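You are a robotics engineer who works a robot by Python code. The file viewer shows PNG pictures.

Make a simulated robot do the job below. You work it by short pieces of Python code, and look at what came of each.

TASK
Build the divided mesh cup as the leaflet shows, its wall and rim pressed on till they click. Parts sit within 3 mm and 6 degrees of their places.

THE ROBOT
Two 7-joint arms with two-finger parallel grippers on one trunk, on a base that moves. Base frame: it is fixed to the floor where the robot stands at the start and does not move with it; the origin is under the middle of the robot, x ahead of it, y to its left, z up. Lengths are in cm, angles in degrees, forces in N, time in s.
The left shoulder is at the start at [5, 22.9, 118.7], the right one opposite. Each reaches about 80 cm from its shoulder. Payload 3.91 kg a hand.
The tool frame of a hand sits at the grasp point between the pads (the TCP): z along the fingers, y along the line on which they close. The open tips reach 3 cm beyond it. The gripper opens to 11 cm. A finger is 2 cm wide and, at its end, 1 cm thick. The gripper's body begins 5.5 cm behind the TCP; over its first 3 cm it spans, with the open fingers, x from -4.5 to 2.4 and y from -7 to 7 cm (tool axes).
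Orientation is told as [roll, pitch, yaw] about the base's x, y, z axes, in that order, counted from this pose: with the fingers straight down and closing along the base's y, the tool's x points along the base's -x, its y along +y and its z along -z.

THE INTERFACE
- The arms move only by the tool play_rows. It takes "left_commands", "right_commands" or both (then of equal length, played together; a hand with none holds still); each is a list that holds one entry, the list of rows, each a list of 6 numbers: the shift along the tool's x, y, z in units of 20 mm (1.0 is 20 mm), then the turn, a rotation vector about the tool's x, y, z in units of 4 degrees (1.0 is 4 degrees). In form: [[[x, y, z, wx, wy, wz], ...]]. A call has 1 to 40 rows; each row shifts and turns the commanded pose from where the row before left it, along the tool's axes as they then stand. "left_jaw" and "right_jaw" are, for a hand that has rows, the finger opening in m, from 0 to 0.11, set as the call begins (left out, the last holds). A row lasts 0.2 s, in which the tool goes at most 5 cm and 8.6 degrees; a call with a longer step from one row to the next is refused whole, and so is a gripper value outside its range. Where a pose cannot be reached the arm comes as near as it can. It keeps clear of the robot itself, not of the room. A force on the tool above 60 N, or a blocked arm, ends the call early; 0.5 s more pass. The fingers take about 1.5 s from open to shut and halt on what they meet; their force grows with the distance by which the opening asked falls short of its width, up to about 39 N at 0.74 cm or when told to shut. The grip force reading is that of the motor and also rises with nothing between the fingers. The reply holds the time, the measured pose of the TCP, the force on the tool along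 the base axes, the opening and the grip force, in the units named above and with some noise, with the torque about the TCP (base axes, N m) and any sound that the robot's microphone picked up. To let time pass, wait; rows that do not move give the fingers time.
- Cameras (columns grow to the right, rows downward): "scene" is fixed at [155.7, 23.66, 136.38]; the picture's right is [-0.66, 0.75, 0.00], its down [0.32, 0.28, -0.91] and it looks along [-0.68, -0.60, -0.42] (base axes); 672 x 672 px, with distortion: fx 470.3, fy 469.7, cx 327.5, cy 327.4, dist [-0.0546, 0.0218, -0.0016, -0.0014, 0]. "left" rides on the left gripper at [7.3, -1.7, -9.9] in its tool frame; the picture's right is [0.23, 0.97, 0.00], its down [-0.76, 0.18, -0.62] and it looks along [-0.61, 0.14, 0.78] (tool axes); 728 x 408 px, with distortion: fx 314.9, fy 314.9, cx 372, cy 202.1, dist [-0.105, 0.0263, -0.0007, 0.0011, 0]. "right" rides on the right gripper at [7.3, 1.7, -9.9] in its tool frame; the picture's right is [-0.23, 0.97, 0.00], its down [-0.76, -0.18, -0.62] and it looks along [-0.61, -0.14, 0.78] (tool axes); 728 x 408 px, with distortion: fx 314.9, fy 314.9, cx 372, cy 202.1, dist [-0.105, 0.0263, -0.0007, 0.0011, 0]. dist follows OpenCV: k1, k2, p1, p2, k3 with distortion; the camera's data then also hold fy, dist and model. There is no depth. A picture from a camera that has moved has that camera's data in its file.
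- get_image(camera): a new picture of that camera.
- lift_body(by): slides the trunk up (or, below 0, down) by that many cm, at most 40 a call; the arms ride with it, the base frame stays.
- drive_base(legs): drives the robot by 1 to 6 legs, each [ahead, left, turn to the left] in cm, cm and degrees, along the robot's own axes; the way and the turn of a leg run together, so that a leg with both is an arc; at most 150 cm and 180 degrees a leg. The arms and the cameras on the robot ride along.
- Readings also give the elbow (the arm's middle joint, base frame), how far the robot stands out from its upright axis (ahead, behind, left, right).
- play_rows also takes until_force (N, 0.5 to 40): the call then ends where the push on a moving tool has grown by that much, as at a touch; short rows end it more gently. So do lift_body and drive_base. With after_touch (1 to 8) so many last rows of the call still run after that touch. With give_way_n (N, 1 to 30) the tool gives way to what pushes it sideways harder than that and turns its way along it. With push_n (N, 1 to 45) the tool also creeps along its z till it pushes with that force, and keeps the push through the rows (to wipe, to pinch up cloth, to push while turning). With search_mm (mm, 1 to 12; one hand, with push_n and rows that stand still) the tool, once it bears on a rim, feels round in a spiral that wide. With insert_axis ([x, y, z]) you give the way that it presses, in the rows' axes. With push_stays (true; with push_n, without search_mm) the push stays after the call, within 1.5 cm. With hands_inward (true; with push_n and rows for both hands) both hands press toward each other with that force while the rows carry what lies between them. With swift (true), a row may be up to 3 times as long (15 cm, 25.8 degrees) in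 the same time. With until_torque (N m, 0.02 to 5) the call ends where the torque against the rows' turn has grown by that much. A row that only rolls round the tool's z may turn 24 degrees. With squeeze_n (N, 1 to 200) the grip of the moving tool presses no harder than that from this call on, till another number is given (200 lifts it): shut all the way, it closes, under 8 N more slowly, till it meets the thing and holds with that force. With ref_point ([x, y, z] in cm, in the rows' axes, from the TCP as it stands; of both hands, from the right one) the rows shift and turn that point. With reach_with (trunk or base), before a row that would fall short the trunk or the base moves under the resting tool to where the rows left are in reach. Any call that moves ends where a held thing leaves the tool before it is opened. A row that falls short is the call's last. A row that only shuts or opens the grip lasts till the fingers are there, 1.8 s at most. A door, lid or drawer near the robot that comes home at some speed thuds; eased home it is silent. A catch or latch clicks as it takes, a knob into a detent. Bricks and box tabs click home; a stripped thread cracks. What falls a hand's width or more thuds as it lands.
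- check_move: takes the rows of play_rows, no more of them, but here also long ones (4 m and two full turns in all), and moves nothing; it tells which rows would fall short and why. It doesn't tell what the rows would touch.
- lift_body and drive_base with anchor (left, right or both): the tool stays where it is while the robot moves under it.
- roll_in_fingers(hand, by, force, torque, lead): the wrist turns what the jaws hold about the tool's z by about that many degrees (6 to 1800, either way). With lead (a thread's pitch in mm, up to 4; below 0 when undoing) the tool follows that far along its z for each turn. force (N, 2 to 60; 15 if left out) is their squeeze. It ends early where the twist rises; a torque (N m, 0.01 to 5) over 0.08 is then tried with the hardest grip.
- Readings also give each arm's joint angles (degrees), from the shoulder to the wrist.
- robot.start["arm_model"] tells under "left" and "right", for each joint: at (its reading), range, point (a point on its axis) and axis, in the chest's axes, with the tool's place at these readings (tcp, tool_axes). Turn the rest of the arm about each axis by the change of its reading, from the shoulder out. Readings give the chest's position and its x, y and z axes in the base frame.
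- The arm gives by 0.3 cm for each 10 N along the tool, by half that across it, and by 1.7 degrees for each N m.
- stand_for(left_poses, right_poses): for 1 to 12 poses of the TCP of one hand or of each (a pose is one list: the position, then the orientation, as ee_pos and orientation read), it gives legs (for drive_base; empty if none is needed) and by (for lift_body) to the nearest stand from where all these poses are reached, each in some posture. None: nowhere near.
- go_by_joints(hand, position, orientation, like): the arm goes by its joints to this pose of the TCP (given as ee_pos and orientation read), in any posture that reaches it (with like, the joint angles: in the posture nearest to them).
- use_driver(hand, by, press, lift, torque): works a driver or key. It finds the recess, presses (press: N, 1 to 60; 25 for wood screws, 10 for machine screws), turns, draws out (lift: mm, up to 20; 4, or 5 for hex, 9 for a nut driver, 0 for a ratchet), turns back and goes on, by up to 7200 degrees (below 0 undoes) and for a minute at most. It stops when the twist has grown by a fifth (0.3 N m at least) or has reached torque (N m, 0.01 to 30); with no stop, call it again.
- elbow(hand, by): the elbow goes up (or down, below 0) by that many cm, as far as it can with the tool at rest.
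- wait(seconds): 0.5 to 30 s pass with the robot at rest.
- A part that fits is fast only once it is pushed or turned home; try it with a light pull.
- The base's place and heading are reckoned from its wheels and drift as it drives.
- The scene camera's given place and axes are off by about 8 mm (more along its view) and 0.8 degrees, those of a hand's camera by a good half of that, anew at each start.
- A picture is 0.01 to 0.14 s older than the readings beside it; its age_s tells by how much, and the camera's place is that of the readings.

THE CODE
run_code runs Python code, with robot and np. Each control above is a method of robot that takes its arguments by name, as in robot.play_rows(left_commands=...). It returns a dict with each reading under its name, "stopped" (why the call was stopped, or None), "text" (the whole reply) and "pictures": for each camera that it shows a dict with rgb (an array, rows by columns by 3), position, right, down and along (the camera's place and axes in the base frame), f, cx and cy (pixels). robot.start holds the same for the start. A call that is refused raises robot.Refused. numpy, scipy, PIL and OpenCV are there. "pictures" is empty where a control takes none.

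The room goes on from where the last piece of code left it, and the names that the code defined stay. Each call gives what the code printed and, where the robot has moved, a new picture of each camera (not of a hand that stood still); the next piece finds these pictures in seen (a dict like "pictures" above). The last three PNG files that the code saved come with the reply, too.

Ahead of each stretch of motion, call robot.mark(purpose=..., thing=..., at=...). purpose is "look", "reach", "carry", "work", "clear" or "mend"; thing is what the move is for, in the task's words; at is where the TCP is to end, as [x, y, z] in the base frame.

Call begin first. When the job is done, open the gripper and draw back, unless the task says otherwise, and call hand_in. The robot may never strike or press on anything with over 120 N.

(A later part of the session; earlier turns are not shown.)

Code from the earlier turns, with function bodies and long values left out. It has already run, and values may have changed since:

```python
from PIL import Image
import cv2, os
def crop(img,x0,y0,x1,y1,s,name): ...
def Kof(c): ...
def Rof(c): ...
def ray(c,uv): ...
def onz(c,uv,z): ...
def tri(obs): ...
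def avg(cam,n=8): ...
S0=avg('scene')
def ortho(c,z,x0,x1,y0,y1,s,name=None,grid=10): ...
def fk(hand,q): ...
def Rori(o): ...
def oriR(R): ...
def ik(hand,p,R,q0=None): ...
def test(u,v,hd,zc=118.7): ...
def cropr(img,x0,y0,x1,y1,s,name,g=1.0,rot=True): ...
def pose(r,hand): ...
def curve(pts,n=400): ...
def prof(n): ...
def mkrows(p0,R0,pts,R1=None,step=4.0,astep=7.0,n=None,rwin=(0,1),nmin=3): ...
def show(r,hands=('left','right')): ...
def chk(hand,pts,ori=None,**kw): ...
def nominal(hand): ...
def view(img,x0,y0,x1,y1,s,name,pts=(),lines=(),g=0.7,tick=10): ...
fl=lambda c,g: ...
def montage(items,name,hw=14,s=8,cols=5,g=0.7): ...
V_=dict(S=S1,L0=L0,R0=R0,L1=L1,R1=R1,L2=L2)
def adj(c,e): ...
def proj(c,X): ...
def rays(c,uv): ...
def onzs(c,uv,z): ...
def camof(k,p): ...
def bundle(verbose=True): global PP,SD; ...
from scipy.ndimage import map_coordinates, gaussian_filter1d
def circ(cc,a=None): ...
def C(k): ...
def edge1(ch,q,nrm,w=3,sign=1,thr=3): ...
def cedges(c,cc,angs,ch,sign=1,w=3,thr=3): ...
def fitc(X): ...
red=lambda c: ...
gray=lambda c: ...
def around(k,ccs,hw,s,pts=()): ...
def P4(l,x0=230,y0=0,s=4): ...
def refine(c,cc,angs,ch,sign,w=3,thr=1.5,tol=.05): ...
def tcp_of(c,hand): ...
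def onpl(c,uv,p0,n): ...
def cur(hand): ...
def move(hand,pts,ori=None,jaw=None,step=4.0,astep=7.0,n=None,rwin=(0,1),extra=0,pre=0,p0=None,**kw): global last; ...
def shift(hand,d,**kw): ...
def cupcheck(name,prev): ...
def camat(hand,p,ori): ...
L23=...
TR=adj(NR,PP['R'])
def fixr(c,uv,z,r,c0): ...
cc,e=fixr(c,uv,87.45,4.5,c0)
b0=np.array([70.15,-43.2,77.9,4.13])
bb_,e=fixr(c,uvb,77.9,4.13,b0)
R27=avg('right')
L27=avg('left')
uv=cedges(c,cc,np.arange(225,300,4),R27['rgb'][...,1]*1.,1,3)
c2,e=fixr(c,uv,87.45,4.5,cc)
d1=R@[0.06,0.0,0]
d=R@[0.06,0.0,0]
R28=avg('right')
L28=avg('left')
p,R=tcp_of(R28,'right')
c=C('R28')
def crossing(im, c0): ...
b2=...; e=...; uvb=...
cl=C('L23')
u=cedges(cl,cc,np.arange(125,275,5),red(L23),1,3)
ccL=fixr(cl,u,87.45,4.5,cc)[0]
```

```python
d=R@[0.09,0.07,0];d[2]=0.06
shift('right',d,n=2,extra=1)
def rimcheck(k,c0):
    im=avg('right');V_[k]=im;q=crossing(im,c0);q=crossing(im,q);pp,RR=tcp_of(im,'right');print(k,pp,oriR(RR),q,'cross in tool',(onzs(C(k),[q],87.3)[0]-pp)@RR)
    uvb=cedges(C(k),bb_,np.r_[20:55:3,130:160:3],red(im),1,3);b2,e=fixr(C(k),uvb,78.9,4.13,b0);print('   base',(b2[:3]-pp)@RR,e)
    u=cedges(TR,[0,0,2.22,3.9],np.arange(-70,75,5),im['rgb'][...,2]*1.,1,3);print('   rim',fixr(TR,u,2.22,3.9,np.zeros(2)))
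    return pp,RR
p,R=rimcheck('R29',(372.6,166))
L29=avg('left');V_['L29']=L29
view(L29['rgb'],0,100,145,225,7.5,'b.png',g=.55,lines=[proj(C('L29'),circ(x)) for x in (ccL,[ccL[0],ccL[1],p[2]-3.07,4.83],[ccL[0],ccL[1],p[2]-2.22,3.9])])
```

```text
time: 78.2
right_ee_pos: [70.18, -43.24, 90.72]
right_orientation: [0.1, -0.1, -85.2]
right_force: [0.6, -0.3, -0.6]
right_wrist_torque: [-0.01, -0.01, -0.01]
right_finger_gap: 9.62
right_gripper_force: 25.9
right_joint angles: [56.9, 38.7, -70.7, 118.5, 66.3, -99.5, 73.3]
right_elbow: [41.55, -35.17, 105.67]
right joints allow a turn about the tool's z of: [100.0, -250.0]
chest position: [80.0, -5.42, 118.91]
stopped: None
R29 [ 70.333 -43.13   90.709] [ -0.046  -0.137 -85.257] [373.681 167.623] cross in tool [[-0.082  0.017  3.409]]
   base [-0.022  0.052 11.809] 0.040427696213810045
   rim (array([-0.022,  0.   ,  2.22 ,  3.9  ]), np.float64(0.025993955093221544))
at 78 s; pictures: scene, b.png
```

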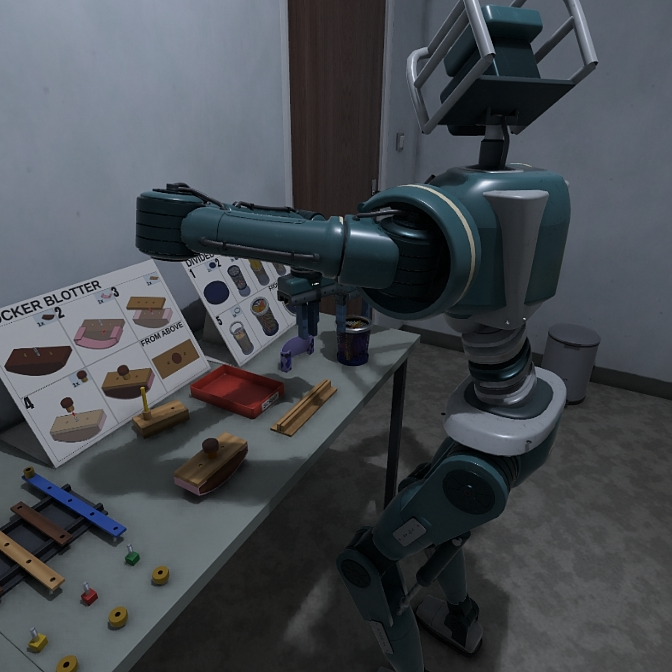

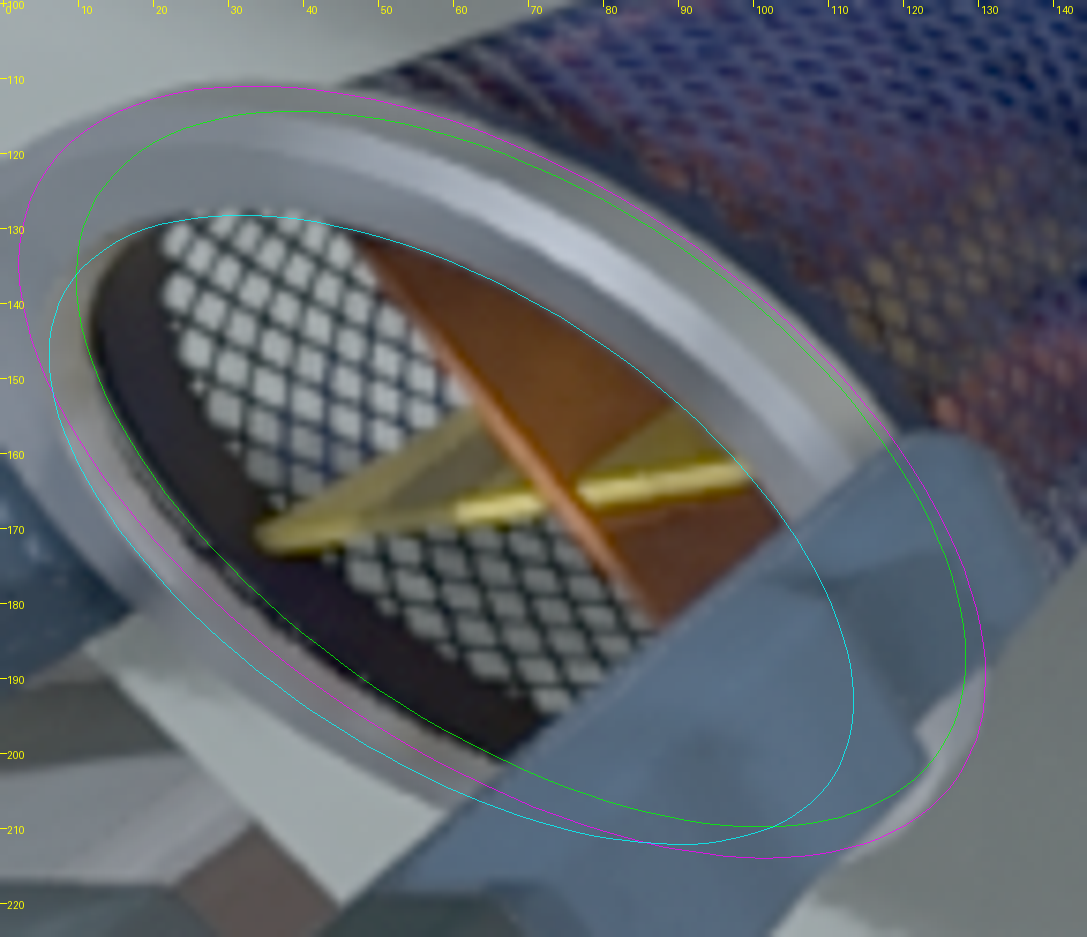

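```python
shift('right',[0,0,-1.1],step=0.15,until_force=10)
p,R=rimcheck('R30',(373,170))
L30=avg('left');V_['L30']=L30
view(L30['rgb'],0,100,145,225,7.5,'b.png',g=.55,lines=[proj(C('L30'),circ(x)) for x in (ccL,[ccL[0],ccL[1],p[2]-3.07,4.83],[ccL[0],ccL[1],p[2]-2.22,3.9])])
view(V_['R30']['rgb'],240,20,510,270,4,'a.png',tick=10,g=.6,pts=proj(TR,[0.0,0,p[2]-87.3]))
```

```text
time: 80.7
right_ee_pos: [70.2, -43.27, 90.07]
right_orientation: [0.0, -0.2, -85.2]
right_force: [0.1, 0.7, 1.1]
right_wrist_torque: [-0.03, 0.03, 0.0]
right_finger_gap: 9.62
right_gripper_force: 26.0
right_joint angles: [56.2, 38.6, -71.1, 118.2, 65.1, -98.8, 73.0]
right_elbow: [41.38, -35.3, 105.37]
right joints allow a turn about the tool's z of: [110.0, -250.0]
chest position: [80.01, -5.41, 118.9]
heard: snap
stopped in row 9 (right hand): the force on the tool changed by as much as was asked; the commanded pose now lies on the row's line, as far along as the tool got
stopped: stopped in row 9 (right hand): the force on the tool changed by as much as was asked; the commanded pose now lies on the row's line, as far along as the tool got
R30 [ 70.326 -43.168  90.13 ] [ -0.025  -0.464 -85.147] [372.862 173.967] cross in tool [[-0.068 -0.026  2.831]]
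   base [ 0.049  0.006 11.23 ] 0.040298828849856215
   rim (array([ 0.013, -0.017,  2.22 ,  3.9  ]), np.float64(0.016077072398761303))
at 81 s; pictures: scene, right, b.png, a.png
```

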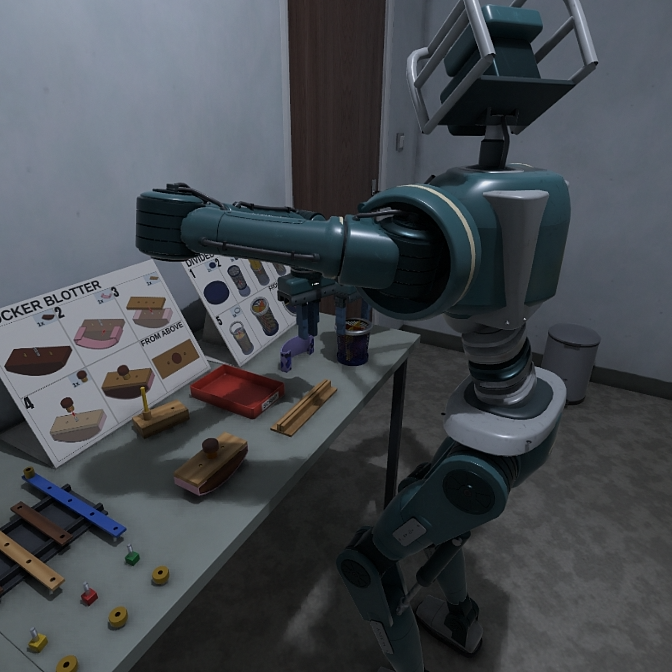

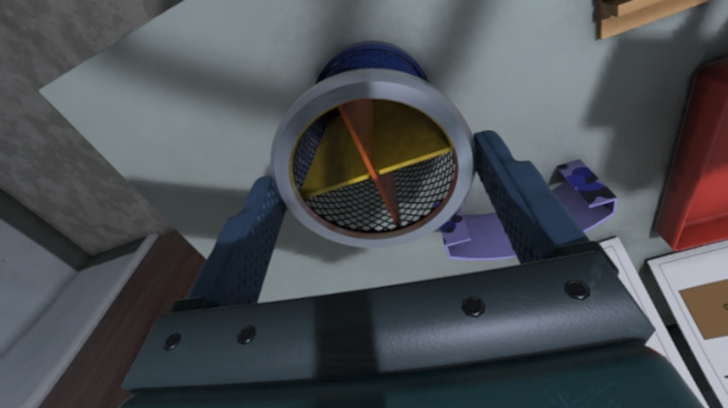

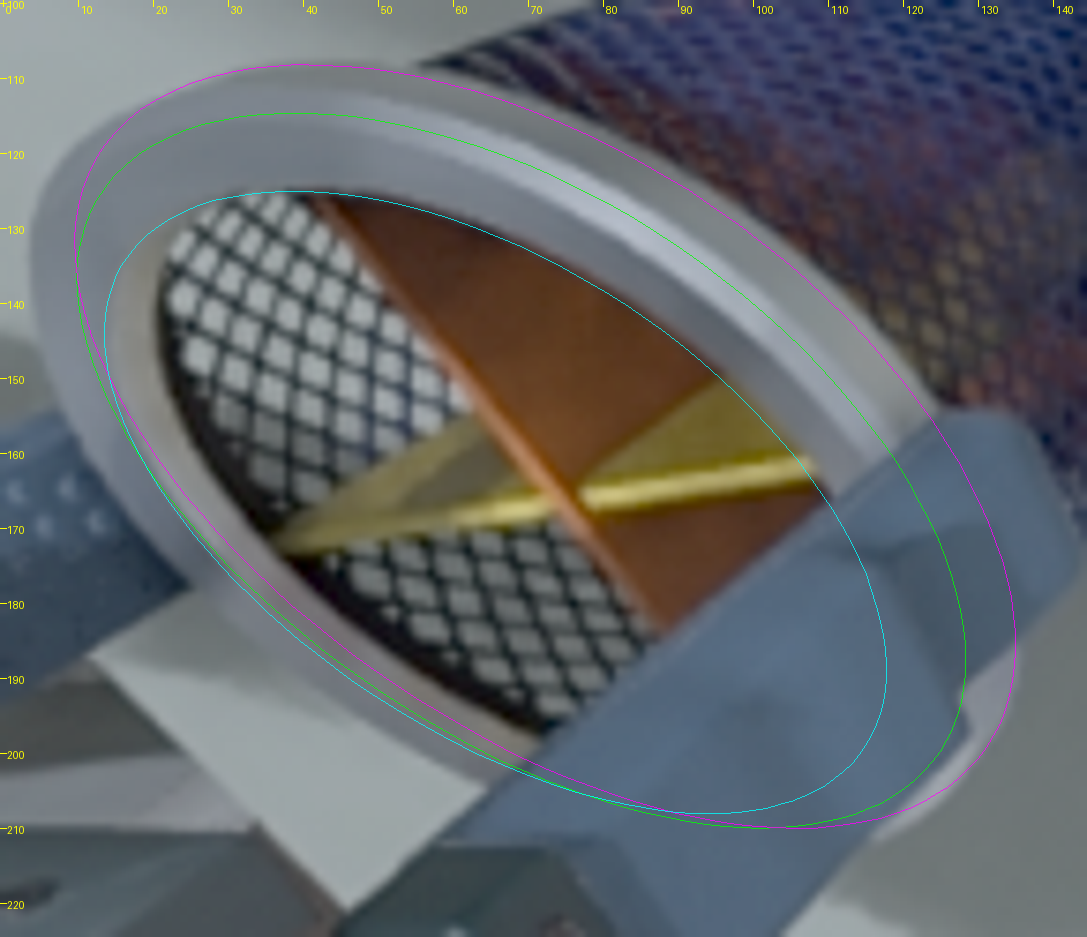

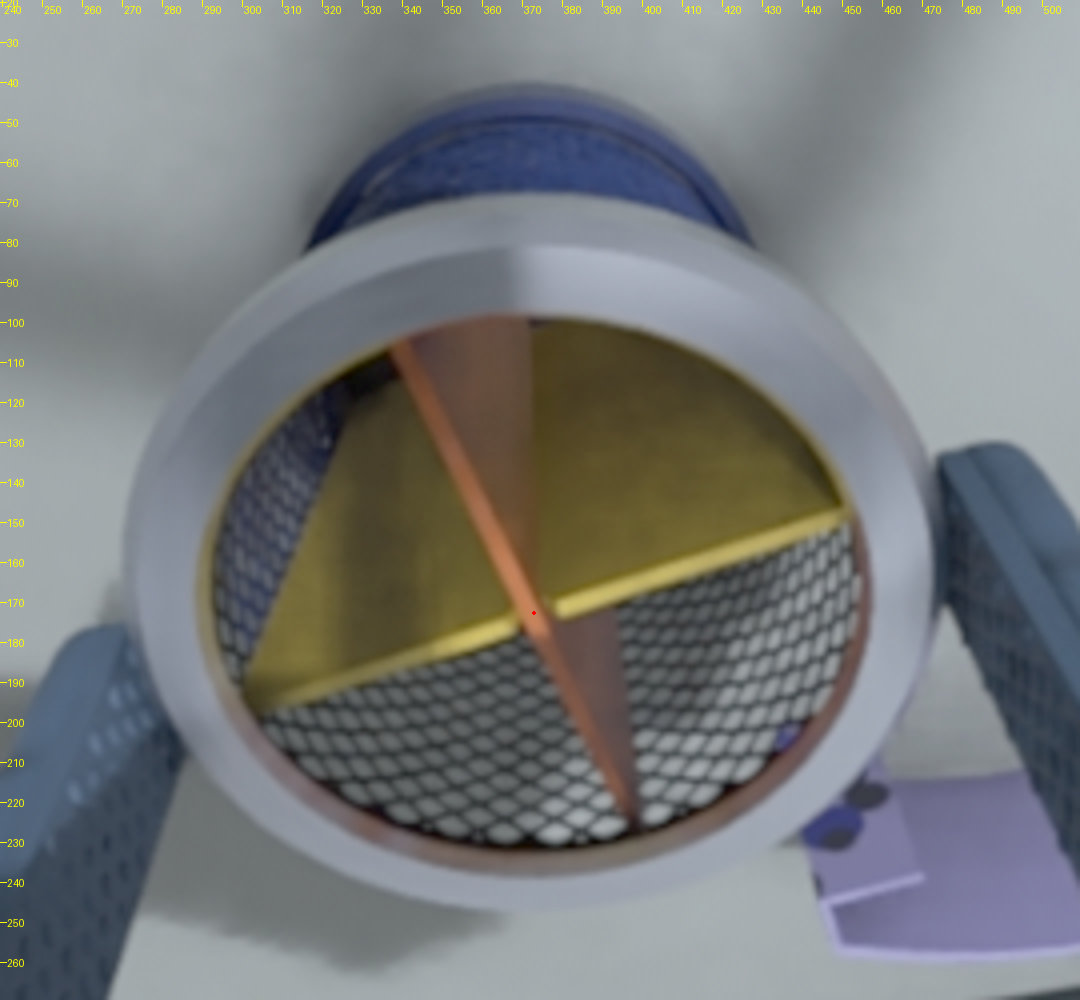

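```python
robot.mark(purpose='work',thing='rim',at=[70.2,-43.27,91.1])
shift('right',[0,0,1.05],step=0.5,extra=2)
L31=avg('left');R31=avg('right');V_['L31']=L31
a=view(L30['rgb'],0,70,190,230,3.2,None,g=.55);b=view(L31['rgb'],0,70,190,230,3.2,None,g=.55);Image.fromarray(np.hstack([a,b])).save('a.png')
a=view(V_['R30']['rgb'],260,25,490,255,2.6,None,g=.55,tick=20);b=view(R31['rgb'],260,25,490,255,2.6,None,g=.55,tick=20);Image.fromarray(np.hstack([a,b])).save('b.png')
```

```text
time: 81.7
right_ee_pos: [70.38, -43.15, 91.17]
right_orientation: [0.0, -0.2, -85.3]
right_force: [-0.3, -0.5, -1.3]
right_mean force: [-0.03, -0.02, -0.8]
right_wrist_torque: [0.01, 0.02, -0.01]
right_finger_gap: 9.62
right_gripper_force: 26.5
right_joint angles: [57.1, 38.5, -70.2, 119.0, 66.5, -100.0, 73.7]
right_elbow: [41.78, -35.28, 105.66]
right joints allow a turn about the tool's z of: [100.0, -250.0]
chest position: [80.0, -5.43, 118.91]
stopped: None
at 82 s; pictures: scene, right, a.png, b.png
```

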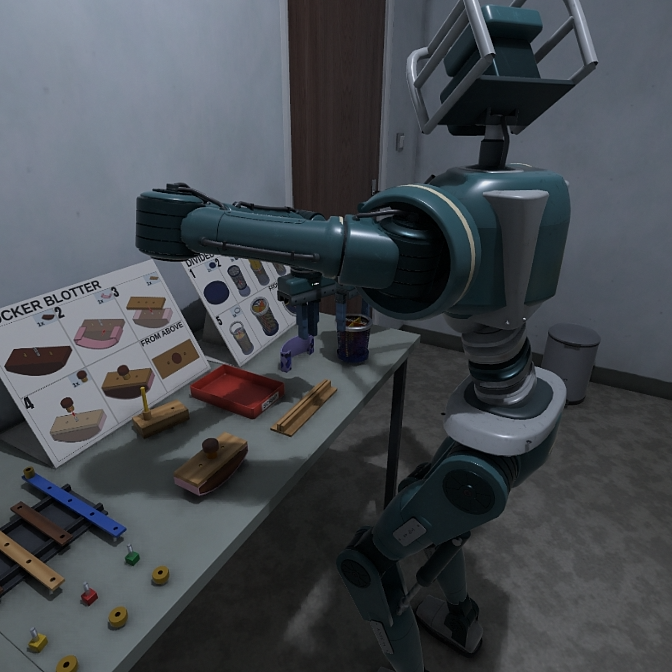

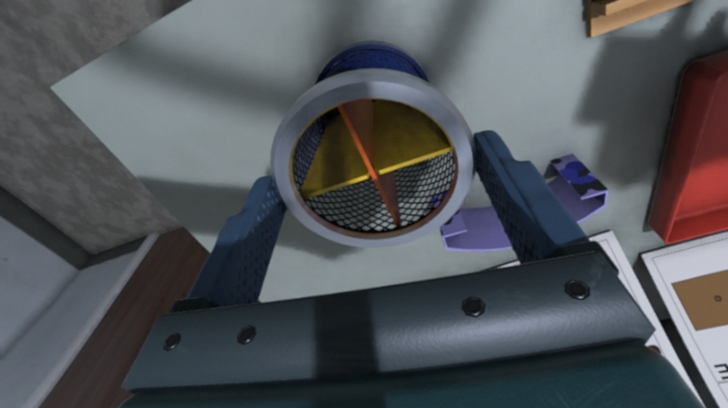

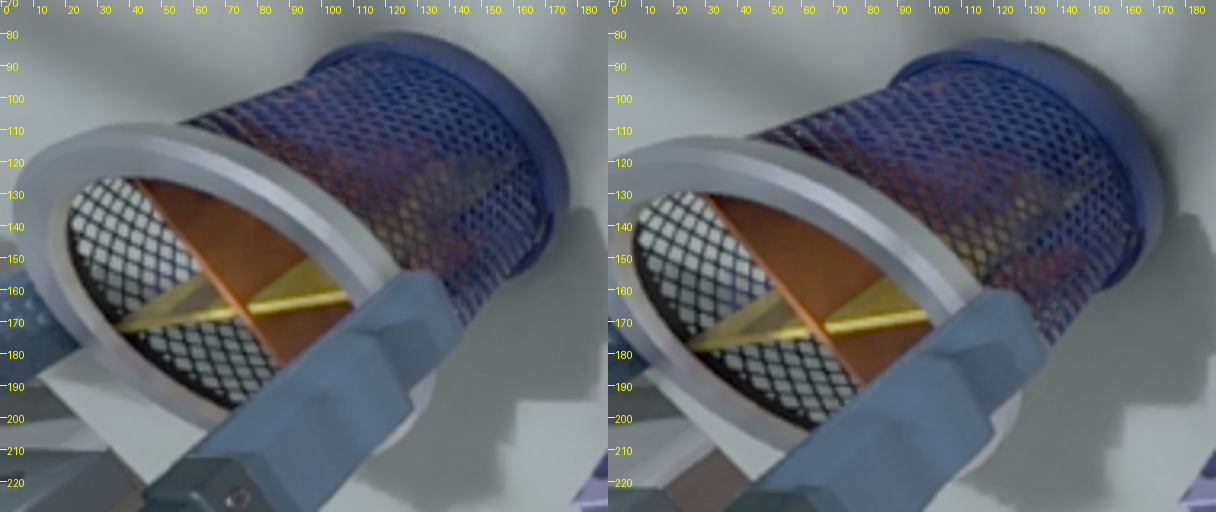

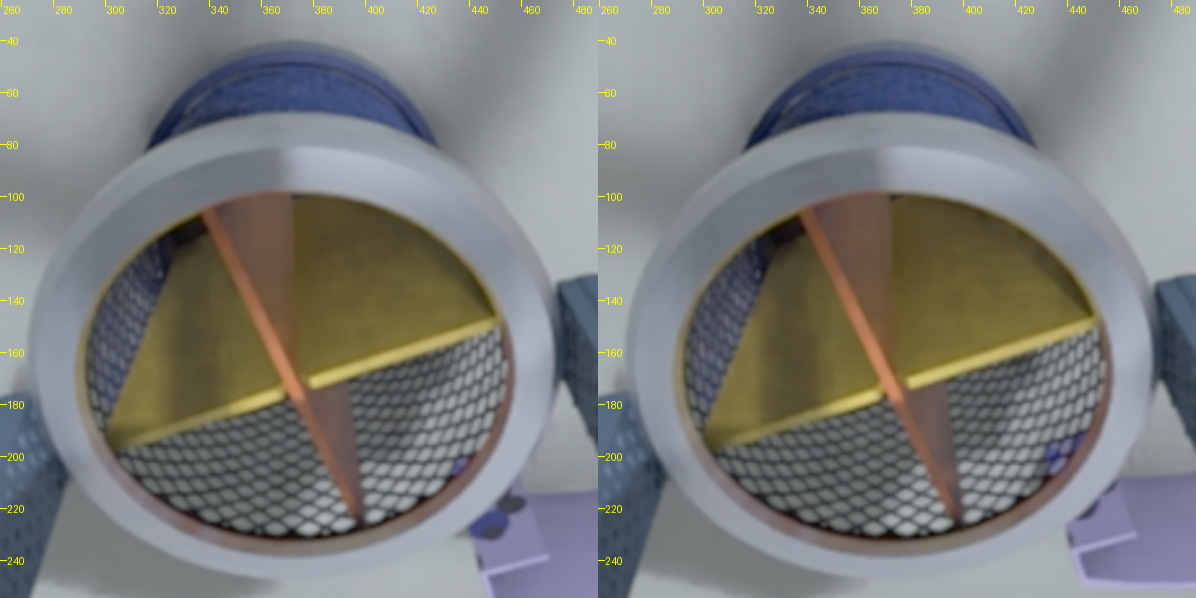

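```python
robot.mark(purpose='carry',thing='divided mesh cup',at=[70.3,-43.2,90.1])
shift('right',[0,0,-1.35],step=0.4,until_force=3)
robot.mark(purpose='clear',thing='divided mesh cup',at=[64,-41.5,102])
move('right',[[0,0,6],[-6.3,1.7,12]],p0=np.zeros(3),jaw=0.11,pre=3,step=3.0)
R32=avg('right');L32=avg('left');S32=avg('scene');V_.update(R32=R32,L32=L32)
a=ortho(C('R32'),87.6,63,77.5,-50.5,-36,50);b=np.array(view(L32['rgb'],0,70,190,225,4.678,None,g=.55))
a=(255*(a/255.)**.6).astype('u1')
h=min(a.shape[0],b.shape[0]);Image.fromarray(np.hstack([a[:h],b[:h]])).save('a.png')
Image.fromarray(np.hstack([view(S0['rgb'],0,220,430,672,1.6,None,tick=0),view(S32['rgb'],0,220,430,672,1.6,None,tick=0)])).save('b.png')
```

```text
time: 83.2
right_ee_pos: [70.24, -43.27, 90.13]
right_orientation: [0.0, -0.2, -85.2]
right_force: [-0.2, 0.3, -0.5]
right_wrist_torque: [-0.01, 0.01, -0.01]
right_finger_gap: 9.62
right_gripper_force: 26.9
right_joint angles: [56.1, 38.6, -70.9, 118.3, 65.1, -98.9, 73.0]
right_elbow: [41.42, -35.36, 105.05]
right joints allow a turn about the tool's z of: [110.0, -250.0]
chest position: [80.01, -5.42, 118.91]
stopped in row 4 (right hand): the force on the tool changed by as much as was asked; the commanded pose now lies on the row's line, as far along as the tool got
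stopped: stopped in row 4 (right hand): the force on the tool changed by as much as was asked; the commanded pose now lies on the row's line, as far along as the tool got
time: 85.7
right_ee_pos: [63.72, -41.45, 102.13]
right_orientation: [0.0, -0.2, -85.2]
right_force: [0.5, 1.1, -0.1]
right_wrist_torque: [0.03, -0.02, 0.02]
right_finger_gap: 10.99
right_gripper_force: 0.0
right_joint angles: [76.1, 53.8, -69.3, 129.2, 89.2, -102.3, 73.6]
right_elbow: [35.33, -33.4, 114.69]
right joints allow a turn about the tool's z of: [100.0, -240.0]
chest position: [80.2, -5.48, 118.83]
stopped: None
at 86 s; pictures: scene, right, a.png, b.png
```

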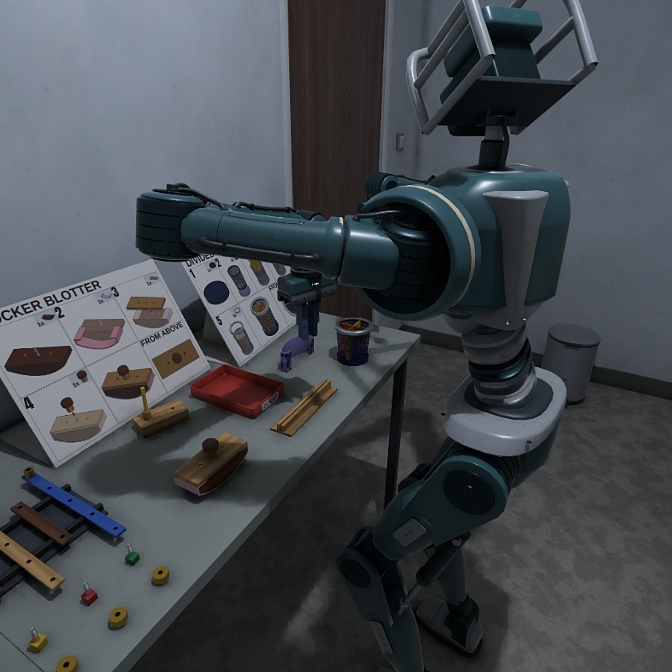

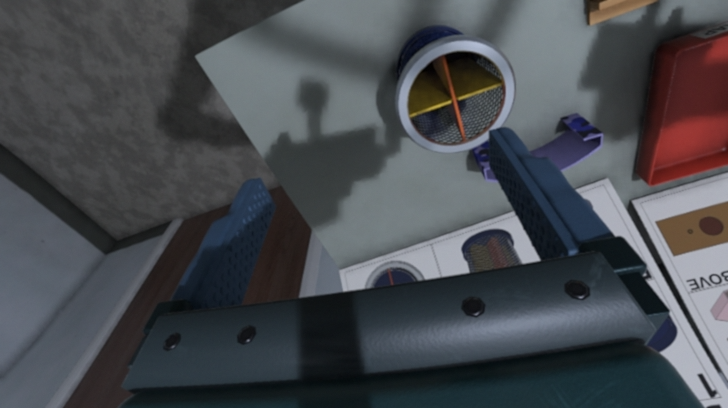

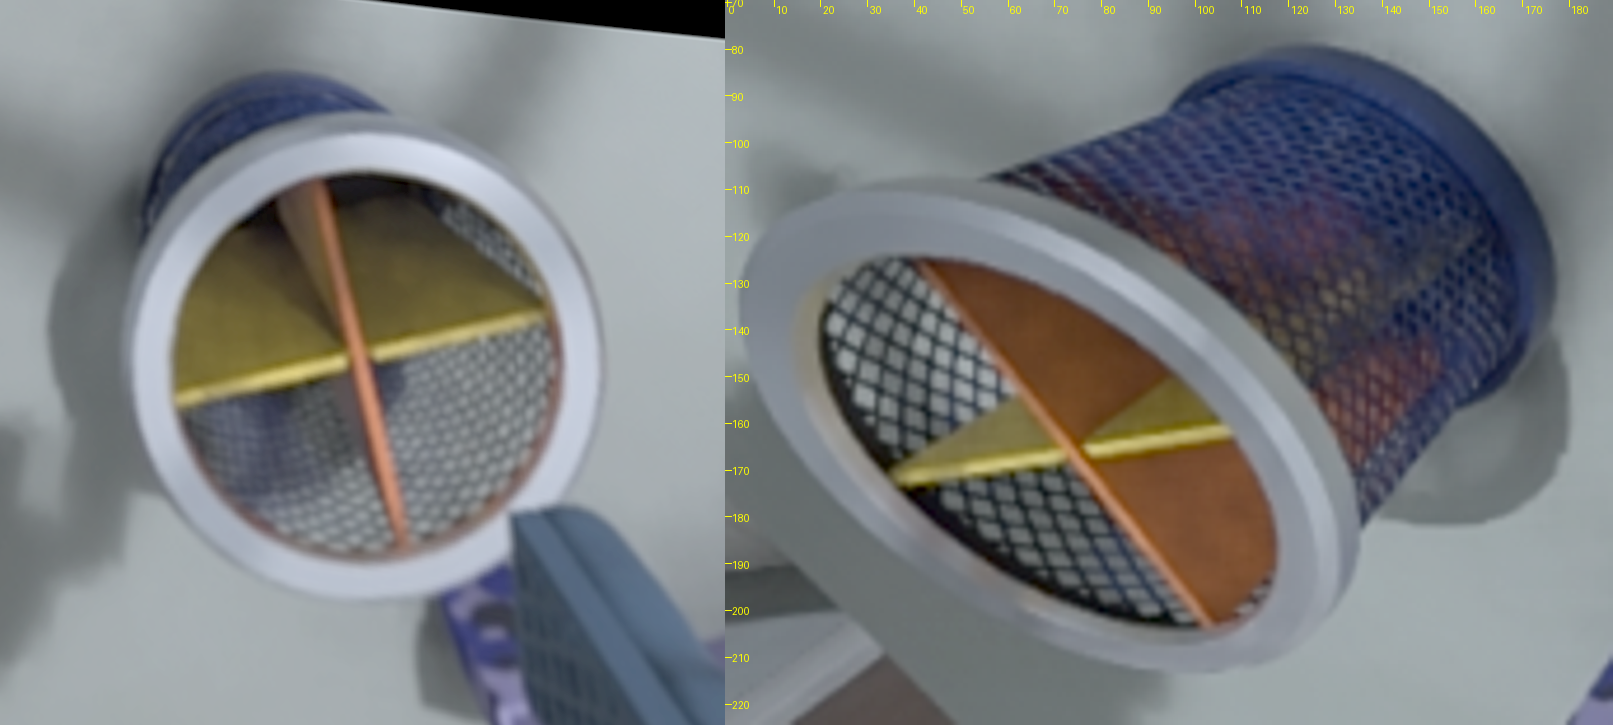

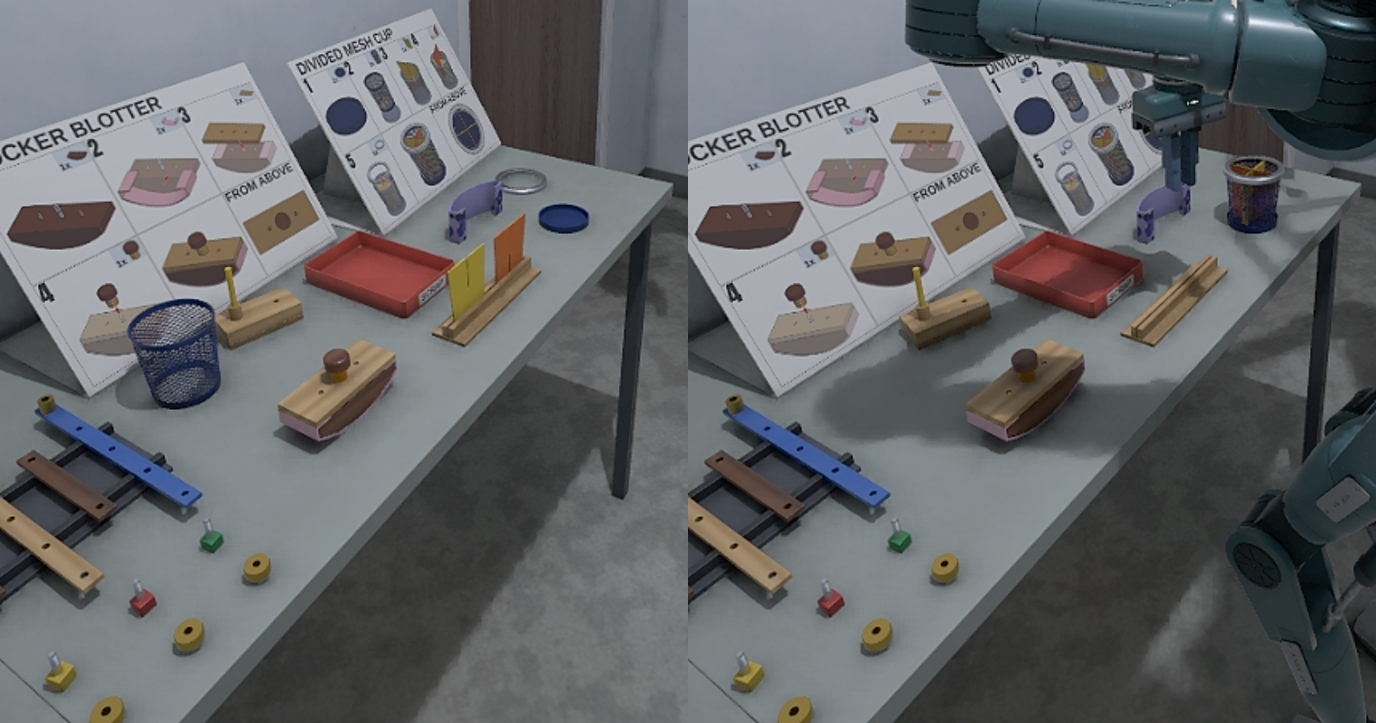

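Request:
hand_in()

```text
Handed in.
```

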